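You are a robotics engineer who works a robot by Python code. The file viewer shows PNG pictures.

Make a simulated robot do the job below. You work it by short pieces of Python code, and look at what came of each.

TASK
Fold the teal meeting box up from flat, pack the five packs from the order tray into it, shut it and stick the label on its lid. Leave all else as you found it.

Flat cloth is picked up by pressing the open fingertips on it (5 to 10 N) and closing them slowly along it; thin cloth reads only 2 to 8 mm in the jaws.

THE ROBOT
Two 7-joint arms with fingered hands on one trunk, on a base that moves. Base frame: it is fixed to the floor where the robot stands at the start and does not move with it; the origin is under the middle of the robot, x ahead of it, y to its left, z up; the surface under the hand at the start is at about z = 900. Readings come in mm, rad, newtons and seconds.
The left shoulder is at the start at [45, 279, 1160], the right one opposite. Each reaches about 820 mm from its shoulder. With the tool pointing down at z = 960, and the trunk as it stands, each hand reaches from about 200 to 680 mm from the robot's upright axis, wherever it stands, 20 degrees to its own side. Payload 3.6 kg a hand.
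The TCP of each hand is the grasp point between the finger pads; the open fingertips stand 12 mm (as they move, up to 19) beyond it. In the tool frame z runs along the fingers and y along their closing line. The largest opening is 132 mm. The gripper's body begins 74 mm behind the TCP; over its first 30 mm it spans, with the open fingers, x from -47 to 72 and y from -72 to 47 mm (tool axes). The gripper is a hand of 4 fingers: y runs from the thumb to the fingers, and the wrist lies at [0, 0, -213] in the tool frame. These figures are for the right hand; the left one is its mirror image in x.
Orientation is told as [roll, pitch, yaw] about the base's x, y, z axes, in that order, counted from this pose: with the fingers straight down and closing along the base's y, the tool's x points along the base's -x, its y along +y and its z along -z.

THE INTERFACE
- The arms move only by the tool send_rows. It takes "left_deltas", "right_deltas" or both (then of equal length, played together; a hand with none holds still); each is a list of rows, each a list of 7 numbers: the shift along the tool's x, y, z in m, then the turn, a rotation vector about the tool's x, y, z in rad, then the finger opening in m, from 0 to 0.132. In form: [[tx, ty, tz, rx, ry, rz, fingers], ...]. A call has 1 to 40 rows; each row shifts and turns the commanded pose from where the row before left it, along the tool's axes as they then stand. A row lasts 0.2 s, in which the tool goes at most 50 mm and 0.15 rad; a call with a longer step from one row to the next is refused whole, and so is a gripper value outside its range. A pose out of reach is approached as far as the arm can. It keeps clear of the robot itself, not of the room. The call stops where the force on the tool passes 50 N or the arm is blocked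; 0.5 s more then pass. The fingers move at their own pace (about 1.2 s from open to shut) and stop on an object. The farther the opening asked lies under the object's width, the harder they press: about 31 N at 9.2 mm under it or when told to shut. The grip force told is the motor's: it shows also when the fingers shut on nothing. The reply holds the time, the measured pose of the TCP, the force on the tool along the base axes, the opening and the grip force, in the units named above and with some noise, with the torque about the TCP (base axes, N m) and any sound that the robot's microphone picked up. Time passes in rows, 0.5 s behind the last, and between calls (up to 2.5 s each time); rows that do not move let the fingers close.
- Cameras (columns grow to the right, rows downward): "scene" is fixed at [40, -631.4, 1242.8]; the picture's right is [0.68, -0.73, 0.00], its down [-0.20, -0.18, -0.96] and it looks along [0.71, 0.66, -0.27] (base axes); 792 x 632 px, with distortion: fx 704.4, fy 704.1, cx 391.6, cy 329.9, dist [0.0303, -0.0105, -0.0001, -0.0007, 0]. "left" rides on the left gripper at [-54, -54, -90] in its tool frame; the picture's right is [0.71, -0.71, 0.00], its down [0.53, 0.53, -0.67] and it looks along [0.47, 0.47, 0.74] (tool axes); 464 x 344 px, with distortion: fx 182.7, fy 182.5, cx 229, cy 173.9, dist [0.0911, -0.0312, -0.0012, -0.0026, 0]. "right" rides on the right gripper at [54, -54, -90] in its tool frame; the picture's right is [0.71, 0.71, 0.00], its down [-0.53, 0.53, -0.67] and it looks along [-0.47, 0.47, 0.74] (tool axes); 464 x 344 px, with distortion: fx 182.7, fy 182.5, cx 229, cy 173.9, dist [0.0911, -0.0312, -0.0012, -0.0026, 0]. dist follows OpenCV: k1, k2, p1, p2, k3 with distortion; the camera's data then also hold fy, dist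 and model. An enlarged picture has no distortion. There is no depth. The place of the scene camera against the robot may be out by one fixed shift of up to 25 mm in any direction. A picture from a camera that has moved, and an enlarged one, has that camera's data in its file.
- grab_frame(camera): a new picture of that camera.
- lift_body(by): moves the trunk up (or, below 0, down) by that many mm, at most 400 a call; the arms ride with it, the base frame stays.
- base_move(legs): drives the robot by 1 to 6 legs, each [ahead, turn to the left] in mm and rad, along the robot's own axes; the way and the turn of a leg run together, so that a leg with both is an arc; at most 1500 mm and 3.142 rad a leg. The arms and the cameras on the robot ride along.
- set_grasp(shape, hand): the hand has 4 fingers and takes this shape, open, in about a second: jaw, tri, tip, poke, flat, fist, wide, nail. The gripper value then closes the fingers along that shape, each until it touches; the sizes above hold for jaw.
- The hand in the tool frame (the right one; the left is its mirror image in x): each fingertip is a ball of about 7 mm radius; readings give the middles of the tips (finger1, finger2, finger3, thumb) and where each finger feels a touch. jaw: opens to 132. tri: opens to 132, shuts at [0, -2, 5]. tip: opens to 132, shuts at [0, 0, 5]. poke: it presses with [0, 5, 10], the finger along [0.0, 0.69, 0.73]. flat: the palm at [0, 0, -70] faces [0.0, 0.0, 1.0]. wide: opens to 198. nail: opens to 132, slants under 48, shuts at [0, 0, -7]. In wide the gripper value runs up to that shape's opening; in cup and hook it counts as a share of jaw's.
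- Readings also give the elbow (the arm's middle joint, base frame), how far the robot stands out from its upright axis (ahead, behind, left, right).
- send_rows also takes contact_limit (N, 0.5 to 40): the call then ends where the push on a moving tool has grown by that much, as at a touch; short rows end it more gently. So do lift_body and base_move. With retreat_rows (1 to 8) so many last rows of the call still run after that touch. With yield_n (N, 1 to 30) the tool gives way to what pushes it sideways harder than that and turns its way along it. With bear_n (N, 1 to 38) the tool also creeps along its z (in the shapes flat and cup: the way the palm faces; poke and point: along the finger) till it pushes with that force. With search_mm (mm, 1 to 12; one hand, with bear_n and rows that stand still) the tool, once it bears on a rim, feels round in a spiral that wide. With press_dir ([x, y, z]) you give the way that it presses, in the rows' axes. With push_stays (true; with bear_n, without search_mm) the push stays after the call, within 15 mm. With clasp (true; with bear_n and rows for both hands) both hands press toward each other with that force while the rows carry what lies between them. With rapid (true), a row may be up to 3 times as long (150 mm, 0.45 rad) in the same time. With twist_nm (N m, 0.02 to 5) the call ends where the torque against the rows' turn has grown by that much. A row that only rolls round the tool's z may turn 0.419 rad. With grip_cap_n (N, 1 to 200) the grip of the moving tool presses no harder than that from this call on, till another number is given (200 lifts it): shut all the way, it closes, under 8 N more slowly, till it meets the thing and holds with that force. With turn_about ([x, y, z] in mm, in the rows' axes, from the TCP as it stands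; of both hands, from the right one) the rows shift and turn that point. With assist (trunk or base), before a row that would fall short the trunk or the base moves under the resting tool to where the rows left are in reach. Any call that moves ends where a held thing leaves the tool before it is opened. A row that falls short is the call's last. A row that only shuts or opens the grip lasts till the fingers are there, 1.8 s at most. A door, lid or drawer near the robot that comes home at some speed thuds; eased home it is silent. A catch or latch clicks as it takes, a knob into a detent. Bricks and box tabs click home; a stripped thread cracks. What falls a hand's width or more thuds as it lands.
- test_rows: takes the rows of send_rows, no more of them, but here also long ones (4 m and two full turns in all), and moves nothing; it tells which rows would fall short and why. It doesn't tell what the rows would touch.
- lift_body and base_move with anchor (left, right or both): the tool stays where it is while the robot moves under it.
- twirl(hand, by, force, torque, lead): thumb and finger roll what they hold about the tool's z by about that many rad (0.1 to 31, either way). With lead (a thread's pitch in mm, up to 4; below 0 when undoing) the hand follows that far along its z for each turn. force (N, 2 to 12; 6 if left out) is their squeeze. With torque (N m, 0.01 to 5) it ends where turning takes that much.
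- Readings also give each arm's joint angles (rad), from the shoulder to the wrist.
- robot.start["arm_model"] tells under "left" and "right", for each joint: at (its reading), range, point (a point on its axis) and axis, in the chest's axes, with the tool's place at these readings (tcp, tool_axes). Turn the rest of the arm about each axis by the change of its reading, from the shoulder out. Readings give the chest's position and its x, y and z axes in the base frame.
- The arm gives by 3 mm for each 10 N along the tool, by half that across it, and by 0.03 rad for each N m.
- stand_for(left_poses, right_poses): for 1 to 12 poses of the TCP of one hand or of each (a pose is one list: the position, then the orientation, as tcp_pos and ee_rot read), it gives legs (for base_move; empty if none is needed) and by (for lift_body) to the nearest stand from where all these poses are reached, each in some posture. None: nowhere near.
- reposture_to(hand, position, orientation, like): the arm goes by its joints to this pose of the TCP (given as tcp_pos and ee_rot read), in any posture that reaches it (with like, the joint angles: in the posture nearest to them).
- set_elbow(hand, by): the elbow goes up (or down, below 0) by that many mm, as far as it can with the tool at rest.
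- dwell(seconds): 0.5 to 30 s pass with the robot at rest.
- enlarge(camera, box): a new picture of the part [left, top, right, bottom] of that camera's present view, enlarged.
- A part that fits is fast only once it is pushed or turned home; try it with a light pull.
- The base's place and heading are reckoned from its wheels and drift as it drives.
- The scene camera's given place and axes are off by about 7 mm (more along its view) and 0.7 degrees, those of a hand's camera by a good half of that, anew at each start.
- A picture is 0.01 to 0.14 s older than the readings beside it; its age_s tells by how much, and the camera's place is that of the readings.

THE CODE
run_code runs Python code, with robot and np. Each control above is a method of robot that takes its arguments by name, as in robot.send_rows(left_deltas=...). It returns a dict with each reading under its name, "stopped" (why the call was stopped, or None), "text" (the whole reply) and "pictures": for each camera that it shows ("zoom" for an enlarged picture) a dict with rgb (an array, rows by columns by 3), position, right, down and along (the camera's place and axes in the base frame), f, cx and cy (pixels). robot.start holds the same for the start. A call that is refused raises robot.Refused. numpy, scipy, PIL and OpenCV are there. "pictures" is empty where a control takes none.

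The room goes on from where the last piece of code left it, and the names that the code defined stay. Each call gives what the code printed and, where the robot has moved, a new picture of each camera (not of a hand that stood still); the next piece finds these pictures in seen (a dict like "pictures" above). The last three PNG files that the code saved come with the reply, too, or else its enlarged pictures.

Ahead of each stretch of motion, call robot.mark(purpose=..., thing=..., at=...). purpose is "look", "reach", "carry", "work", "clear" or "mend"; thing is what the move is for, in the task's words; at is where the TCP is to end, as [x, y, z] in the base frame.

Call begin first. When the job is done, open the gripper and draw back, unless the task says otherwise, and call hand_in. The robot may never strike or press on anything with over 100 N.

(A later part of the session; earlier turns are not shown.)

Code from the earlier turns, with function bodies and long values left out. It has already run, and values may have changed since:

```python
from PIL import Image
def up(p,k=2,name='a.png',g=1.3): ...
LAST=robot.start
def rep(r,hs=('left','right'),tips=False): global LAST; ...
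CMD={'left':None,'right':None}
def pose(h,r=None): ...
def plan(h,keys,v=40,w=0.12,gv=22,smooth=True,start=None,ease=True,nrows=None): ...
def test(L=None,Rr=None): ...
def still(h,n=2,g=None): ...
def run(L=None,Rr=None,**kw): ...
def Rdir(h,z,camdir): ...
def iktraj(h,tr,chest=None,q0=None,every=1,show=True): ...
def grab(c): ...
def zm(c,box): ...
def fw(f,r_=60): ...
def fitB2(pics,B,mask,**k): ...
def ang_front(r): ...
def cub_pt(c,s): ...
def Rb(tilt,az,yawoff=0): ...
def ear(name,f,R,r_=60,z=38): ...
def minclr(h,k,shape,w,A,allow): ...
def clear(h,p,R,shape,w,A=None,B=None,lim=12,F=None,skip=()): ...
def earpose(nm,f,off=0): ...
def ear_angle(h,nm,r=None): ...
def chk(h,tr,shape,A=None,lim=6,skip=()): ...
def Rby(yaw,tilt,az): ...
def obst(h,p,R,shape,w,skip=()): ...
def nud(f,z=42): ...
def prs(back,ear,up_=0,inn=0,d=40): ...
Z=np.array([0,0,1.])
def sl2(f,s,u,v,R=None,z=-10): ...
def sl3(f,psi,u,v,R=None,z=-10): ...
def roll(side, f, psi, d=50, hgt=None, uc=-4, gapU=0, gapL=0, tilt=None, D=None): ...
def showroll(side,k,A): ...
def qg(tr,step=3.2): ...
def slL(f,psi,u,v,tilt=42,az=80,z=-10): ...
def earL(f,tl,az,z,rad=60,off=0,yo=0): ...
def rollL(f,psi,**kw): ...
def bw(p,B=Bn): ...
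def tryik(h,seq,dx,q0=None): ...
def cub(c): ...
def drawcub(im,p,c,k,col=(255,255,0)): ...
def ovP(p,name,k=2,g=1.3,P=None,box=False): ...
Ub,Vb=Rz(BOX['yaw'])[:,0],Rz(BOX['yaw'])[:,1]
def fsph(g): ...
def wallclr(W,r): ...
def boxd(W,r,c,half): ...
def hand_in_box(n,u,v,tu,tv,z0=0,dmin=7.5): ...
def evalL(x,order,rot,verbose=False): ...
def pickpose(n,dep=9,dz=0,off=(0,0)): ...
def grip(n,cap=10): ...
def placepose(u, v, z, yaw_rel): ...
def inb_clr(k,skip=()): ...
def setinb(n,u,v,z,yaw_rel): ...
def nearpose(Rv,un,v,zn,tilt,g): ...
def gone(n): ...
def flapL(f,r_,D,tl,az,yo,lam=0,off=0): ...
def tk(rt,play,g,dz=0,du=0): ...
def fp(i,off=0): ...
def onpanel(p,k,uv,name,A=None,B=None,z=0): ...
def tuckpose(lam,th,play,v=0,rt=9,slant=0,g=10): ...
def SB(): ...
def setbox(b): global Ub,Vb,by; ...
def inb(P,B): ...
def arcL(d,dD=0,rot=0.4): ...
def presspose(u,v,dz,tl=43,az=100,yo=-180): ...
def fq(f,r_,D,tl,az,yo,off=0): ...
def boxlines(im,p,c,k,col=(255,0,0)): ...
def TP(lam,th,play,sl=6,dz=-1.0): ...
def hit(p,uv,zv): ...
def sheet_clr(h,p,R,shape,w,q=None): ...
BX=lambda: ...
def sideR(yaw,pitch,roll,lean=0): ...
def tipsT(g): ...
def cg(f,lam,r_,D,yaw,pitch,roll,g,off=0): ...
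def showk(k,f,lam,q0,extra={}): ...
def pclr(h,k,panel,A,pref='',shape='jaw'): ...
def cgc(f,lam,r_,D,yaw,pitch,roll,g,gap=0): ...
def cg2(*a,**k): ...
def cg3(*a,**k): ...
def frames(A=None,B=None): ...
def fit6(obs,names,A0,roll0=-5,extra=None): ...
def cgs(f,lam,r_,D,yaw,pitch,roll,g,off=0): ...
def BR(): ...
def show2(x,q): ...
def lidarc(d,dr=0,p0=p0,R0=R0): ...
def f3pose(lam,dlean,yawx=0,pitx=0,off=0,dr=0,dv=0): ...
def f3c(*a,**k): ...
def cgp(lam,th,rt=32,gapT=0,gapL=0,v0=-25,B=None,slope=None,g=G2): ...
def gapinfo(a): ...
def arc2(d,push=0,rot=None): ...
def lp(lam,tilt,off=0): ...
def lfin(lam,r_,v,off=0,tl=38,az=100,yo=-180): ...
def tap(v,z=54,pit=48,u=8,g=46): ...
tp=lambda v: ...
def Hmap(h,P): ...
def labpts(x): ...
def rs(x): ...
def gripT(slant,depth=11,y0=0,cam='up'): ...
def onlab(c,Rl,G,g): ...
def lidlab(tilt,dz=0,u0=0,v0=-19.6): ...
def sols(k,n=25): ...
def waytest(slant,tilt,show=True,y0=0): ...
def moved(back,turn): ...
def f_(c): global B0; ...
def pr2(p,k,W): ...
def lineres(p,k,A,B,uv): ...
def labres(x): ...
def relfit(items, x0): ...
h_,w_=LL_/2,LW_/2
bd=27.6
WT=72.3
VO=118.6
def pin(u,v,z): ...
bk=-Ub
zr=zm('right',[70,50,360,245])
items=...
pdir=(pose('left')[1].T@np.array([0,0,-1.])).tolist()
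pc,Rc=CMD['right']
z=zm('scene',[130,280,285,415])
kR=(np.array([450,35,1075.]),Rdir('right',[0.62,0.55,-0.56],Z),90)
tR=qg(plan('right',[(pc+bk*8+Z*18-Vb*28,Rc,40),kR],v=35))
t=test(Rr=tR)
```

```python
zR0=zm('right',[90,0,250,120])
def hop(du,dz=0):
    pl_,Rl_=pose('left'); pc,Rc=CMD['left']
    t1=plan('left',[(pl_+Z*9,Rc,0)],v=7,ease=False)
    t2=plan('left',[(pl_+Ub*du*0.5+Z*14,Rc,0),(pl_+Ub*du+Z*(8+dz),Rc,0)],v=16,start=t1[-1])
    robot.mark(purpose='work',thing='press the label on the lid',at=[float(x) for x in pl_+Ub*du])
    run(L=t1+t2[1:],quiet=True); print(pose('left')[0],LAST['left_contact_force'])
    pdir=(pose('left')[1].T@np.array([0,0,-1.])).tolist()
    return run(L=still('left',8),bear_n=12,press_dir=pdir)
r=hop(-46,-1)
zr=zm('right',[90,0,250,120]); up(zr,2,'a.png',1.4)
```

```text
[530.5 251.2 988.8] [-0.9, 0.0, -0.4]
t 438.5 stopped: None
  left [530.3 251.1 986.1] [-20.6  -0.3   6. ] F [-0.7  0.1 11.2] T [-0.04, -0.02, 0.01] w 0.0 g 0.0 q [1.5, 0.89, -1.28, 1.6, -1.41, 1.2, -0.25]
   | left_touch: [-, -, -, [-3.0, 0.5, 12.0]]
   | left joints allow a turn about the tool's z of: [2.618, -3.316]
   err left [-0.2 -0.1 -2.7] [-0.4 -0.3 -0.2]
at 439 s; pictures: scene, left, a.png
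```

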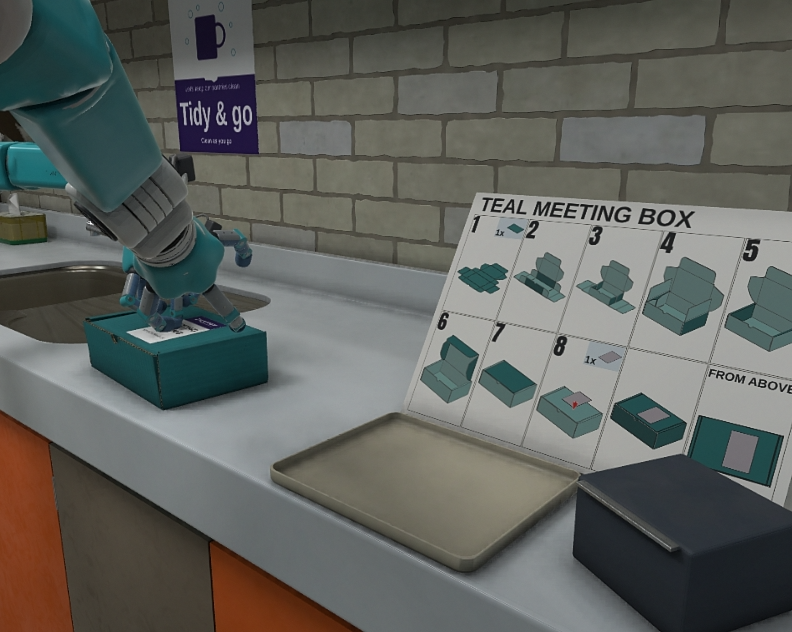

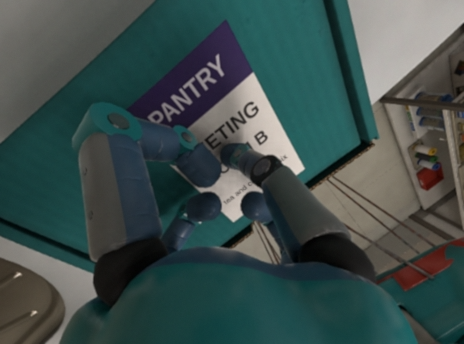

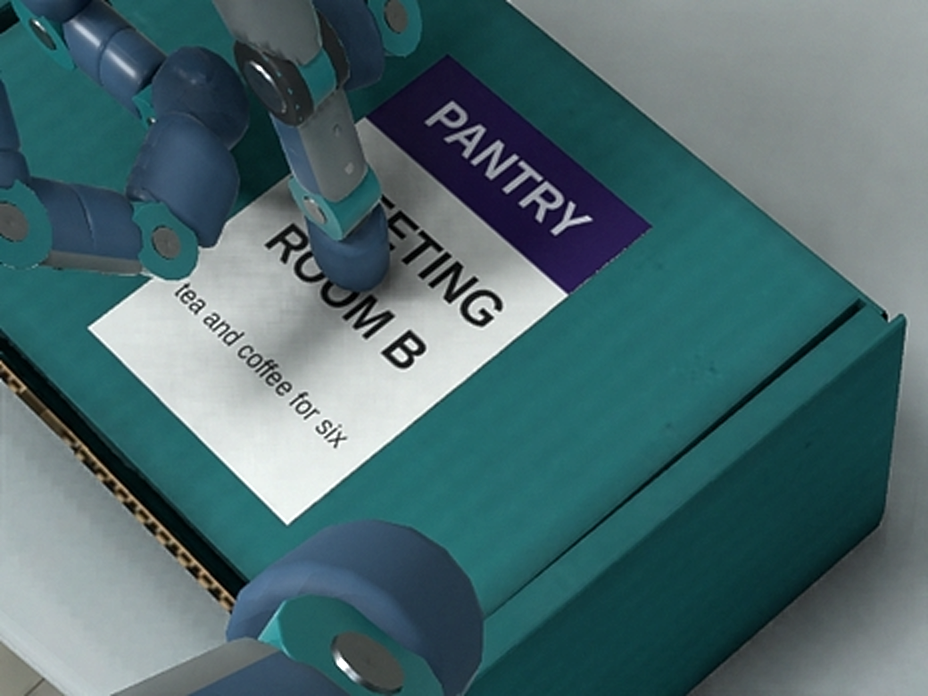

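```python
r=hop(-42,0)
zr1=zm('right',[90,0,250,120])
pdir=(pose('left')[1].T@np.array([0,0,-1.])).tolist()
r=run(L=still('left',5),bear_n=2.5,press_dir=pdir,quiet=True); print(LAST['left_contact_force'])
pc,Rc=CMD['left']
tr=plan('left',[(pc+Ub*5,Rc,0)],v=1.3); r=run(L=tr,bear_n=2.5,press_dir=pdir)
zr2=zm('right',[90,0,250,120]); a_=up(zr1,2,'a.png',1.4); b_=up(zr2,2,'b.png',1.4)
Image.fromarray(np.dstack([a_[...,1],b_[...,1],b_[...,1]])).save('c.png')
```

```text
[489.9 253.4 989.6] [0.3, -0.2, 0.2]
t 441.8 stopped: None
  left [488.5 252.7 984.3] [-20.6  -0.4   6. ] F [ 0.   0.3 11.5] T [-0.04, -0.08, 0.01] w 0.0 g 0.1 q [1.49, 0.95, -1.28, 1.8, -1.46, 1.18, -0.1]
   | left_touch: [-, -, -, [-4.2, 0.6, 12.9]]
   | left joints allow a turn about the tool's z of: [2.793, -3.142]
   err left [-1.4 -0.7 -5.3] [-0.3 -0.4 -0.1]
[0.6, 0.1, 1.2]
t 444.8 stopped: None
  left [494.1 254.5 984.4] [-20.3   0.1   6. ] F [-1.5  0.   2.1] T [0.01, 0.01, 0.0] w 0.0 g 0.0 q [1.49, 0.94, -1.28, 1.77, -1.44, 1.19, -0.12]
   | left_touch: [-, -, -, [-3.6, 0.7, 12.8]]
   | left joints allow a turn about the tool's z of: [2.793, -3.142]
   err left [ 1.4  0.2 -1.7] [-0.   0.  -0.1]
at 445 s; pictures: scene, left, a.png, b.png, c.png
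```

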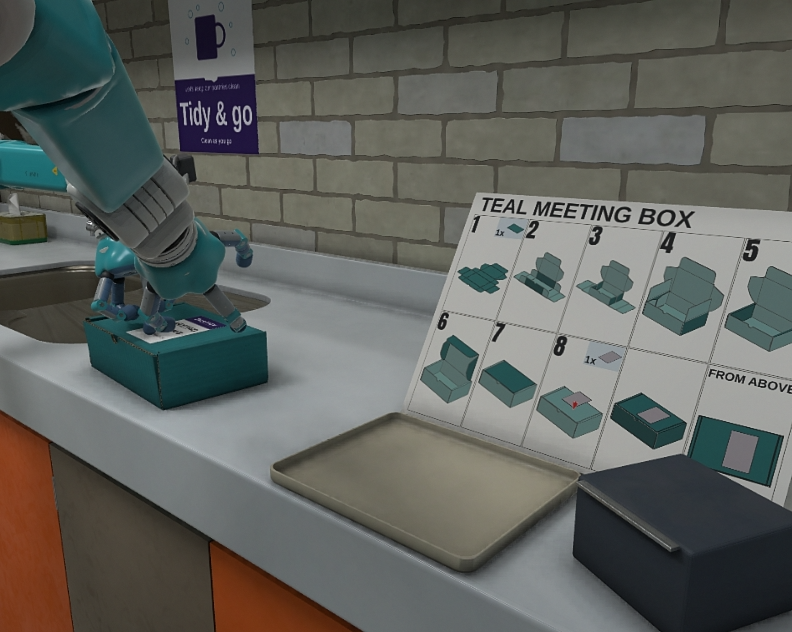

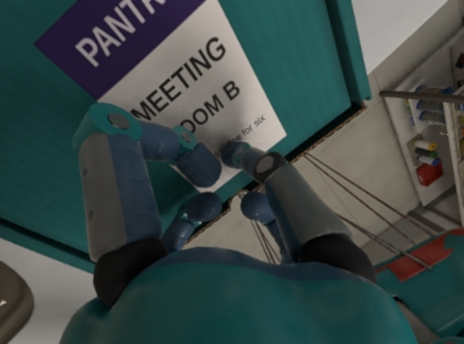

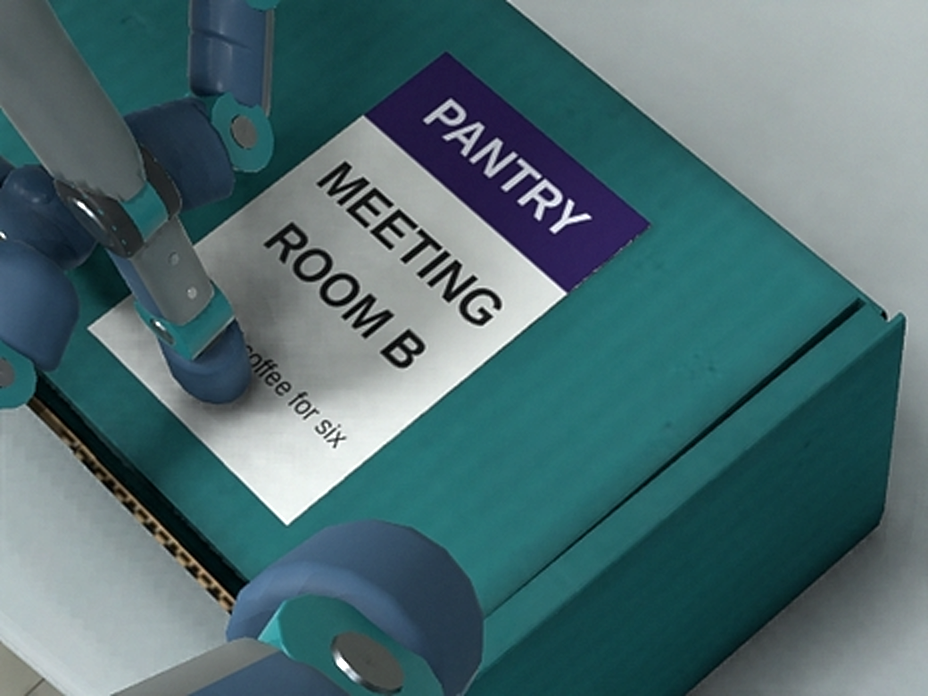

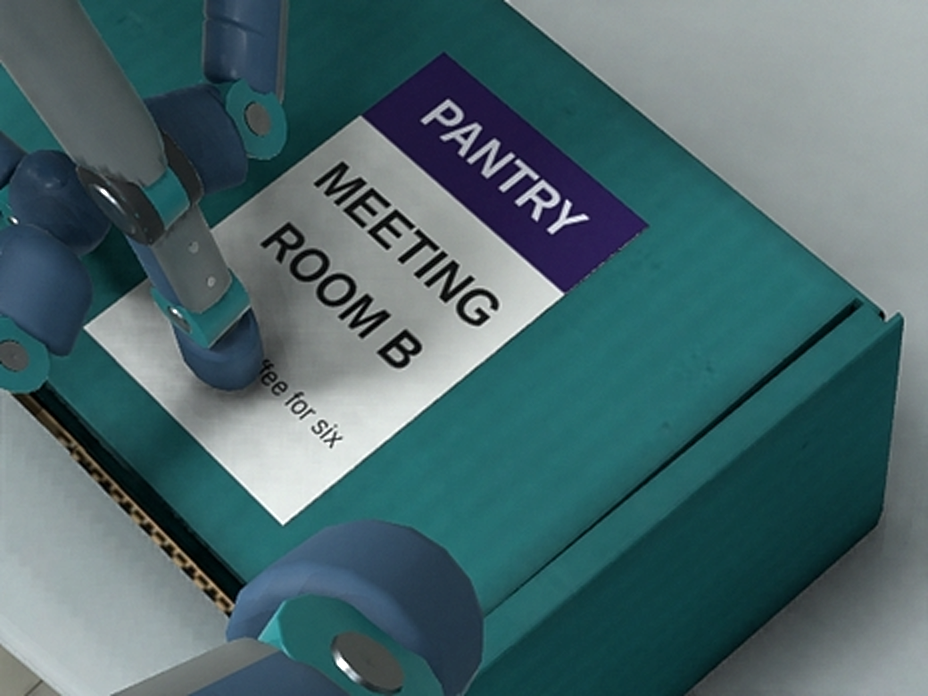

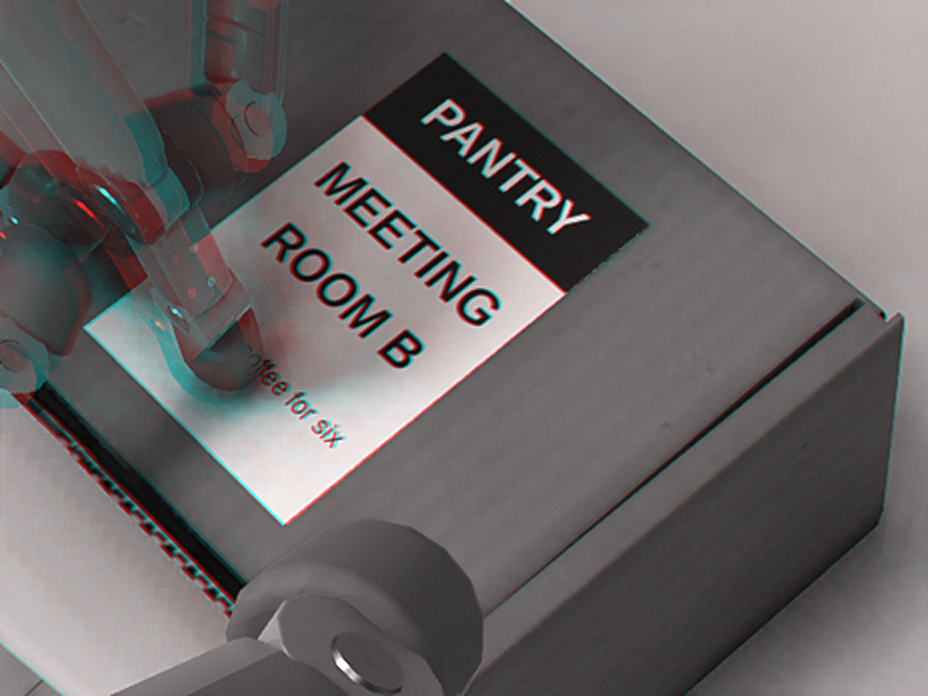

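```python
pl_,Rl_=pose('left'); kL=(np.array([520,400,1105.]),Rb(30,100,-180),0)
t1=plan('left',[(pl_+Z*12,Rl_,0)],v=8,ease=False); t2=plan('left',[(pl_+Z*45+Vb*25,Rl_,0),kL],v=32,start=t1[-1])
robot.mark(purpose='clear',thing='teal meeting box',at=[float(x) for x in kL[0]])
r=run(L=t1+t2[1:])
r=robot.set_grasp(shape='jaw',hand='left'); rep(r)
zr=zm('right',[30,0,270,180]); up(zr,2,'a.png',1.4); pl=grab('left'); up(pl,2,'c.png',1.5)
z=zm('scene',[75,270,285,425]); up(z,1,'b.png',1.5)
```

```text
t 447.0 stopped: None
  left [ 519.1  399.7 1104.3] [-29.5  -0.2   6.1] F [-0.6  0.3  0.5] T [0.0, 0.01, -0.01] w 0.0 g 0.0 q [1.42, 1.38, -1.03, 1.75, -1.09, 1.32, -0.52]
   | left joints allow a turn about the tool's z of: [2.443, -3.665]
   err left [-0.9 -0.3 -0.7] [ 0.5 -0.1  0.1]
t 447.9 stopped: None
  left [ 519.   399.3 1104.1] [-29.5  -0.2   6.1] F [-0.6  0.4 -0.3] T [0.03, 0.02, 0.02] w 130.9 g 0.1 q [1.43, 1.38, -1.03, 1.75, -1.09, 1.32, -0.52]
  right [ 450.4   36.1 1074.1] [-46.4  36.1 160.6] F [ 0.1  0.2 -0.6] T [0.0, 0.01, -0.01] w 89.6 g 0.0 q [2.02, 1.21, -1.98, 2.12, 1.07, -0.2, -3.03]
at 448 s; pictures: scene, left, a.png, c.png, b.png
```

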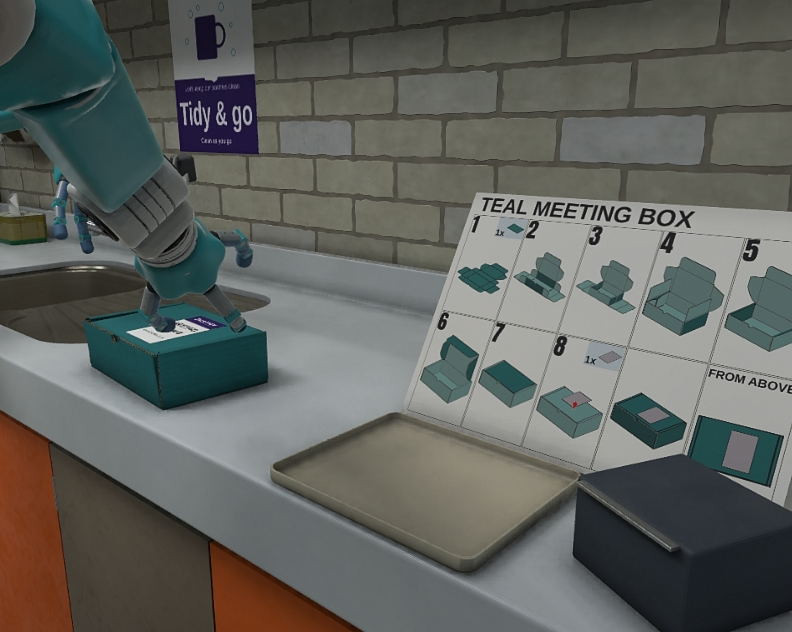

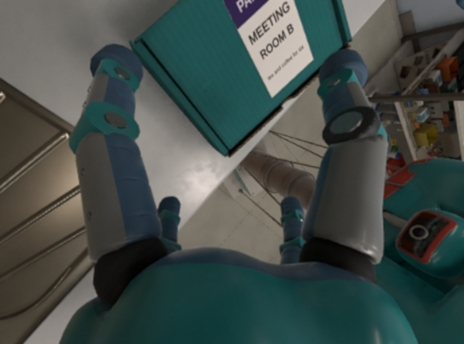

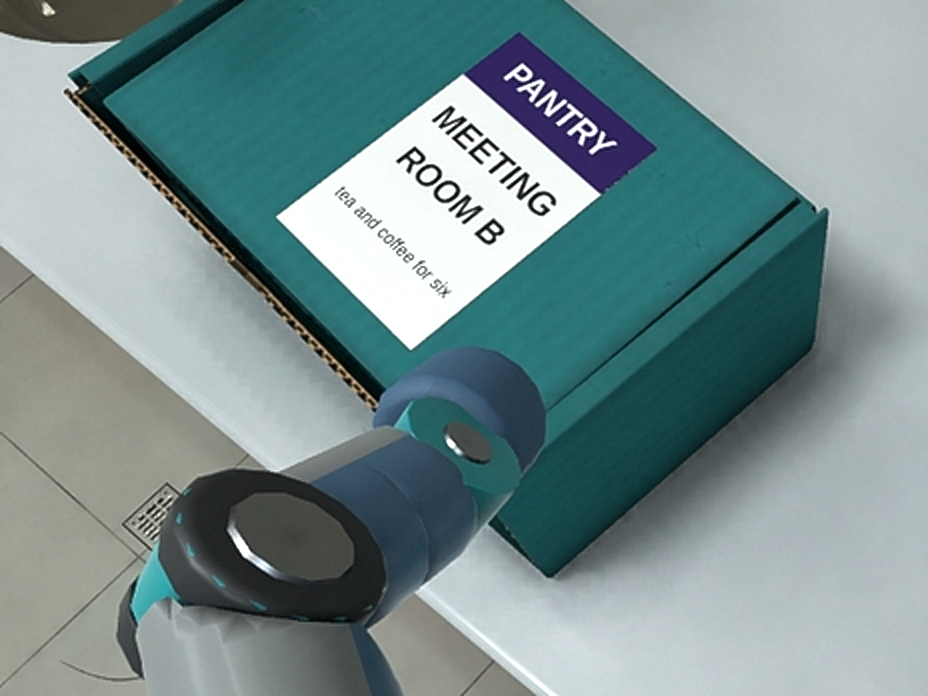

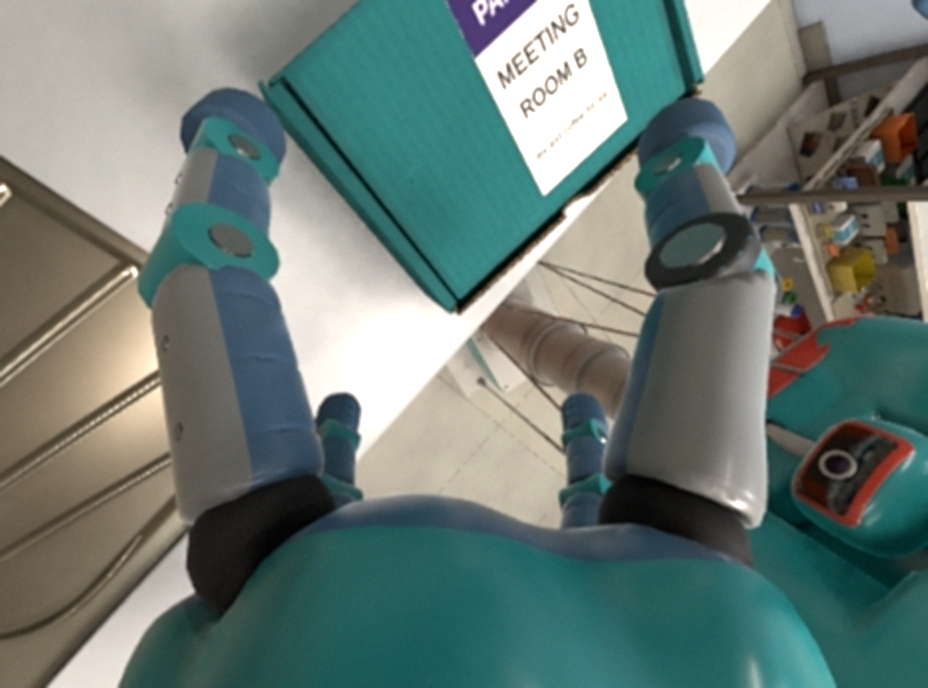

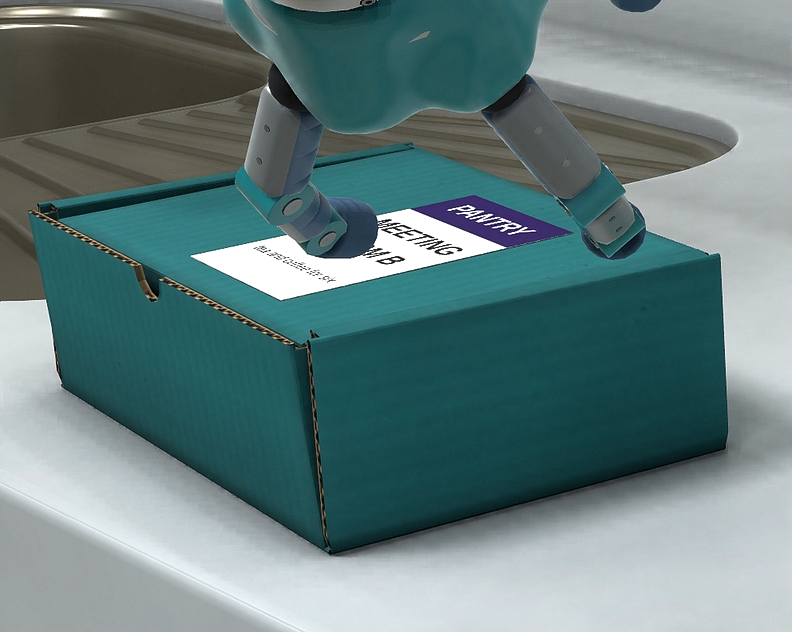

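Request:
hand_in()

```text
Handed in.
```

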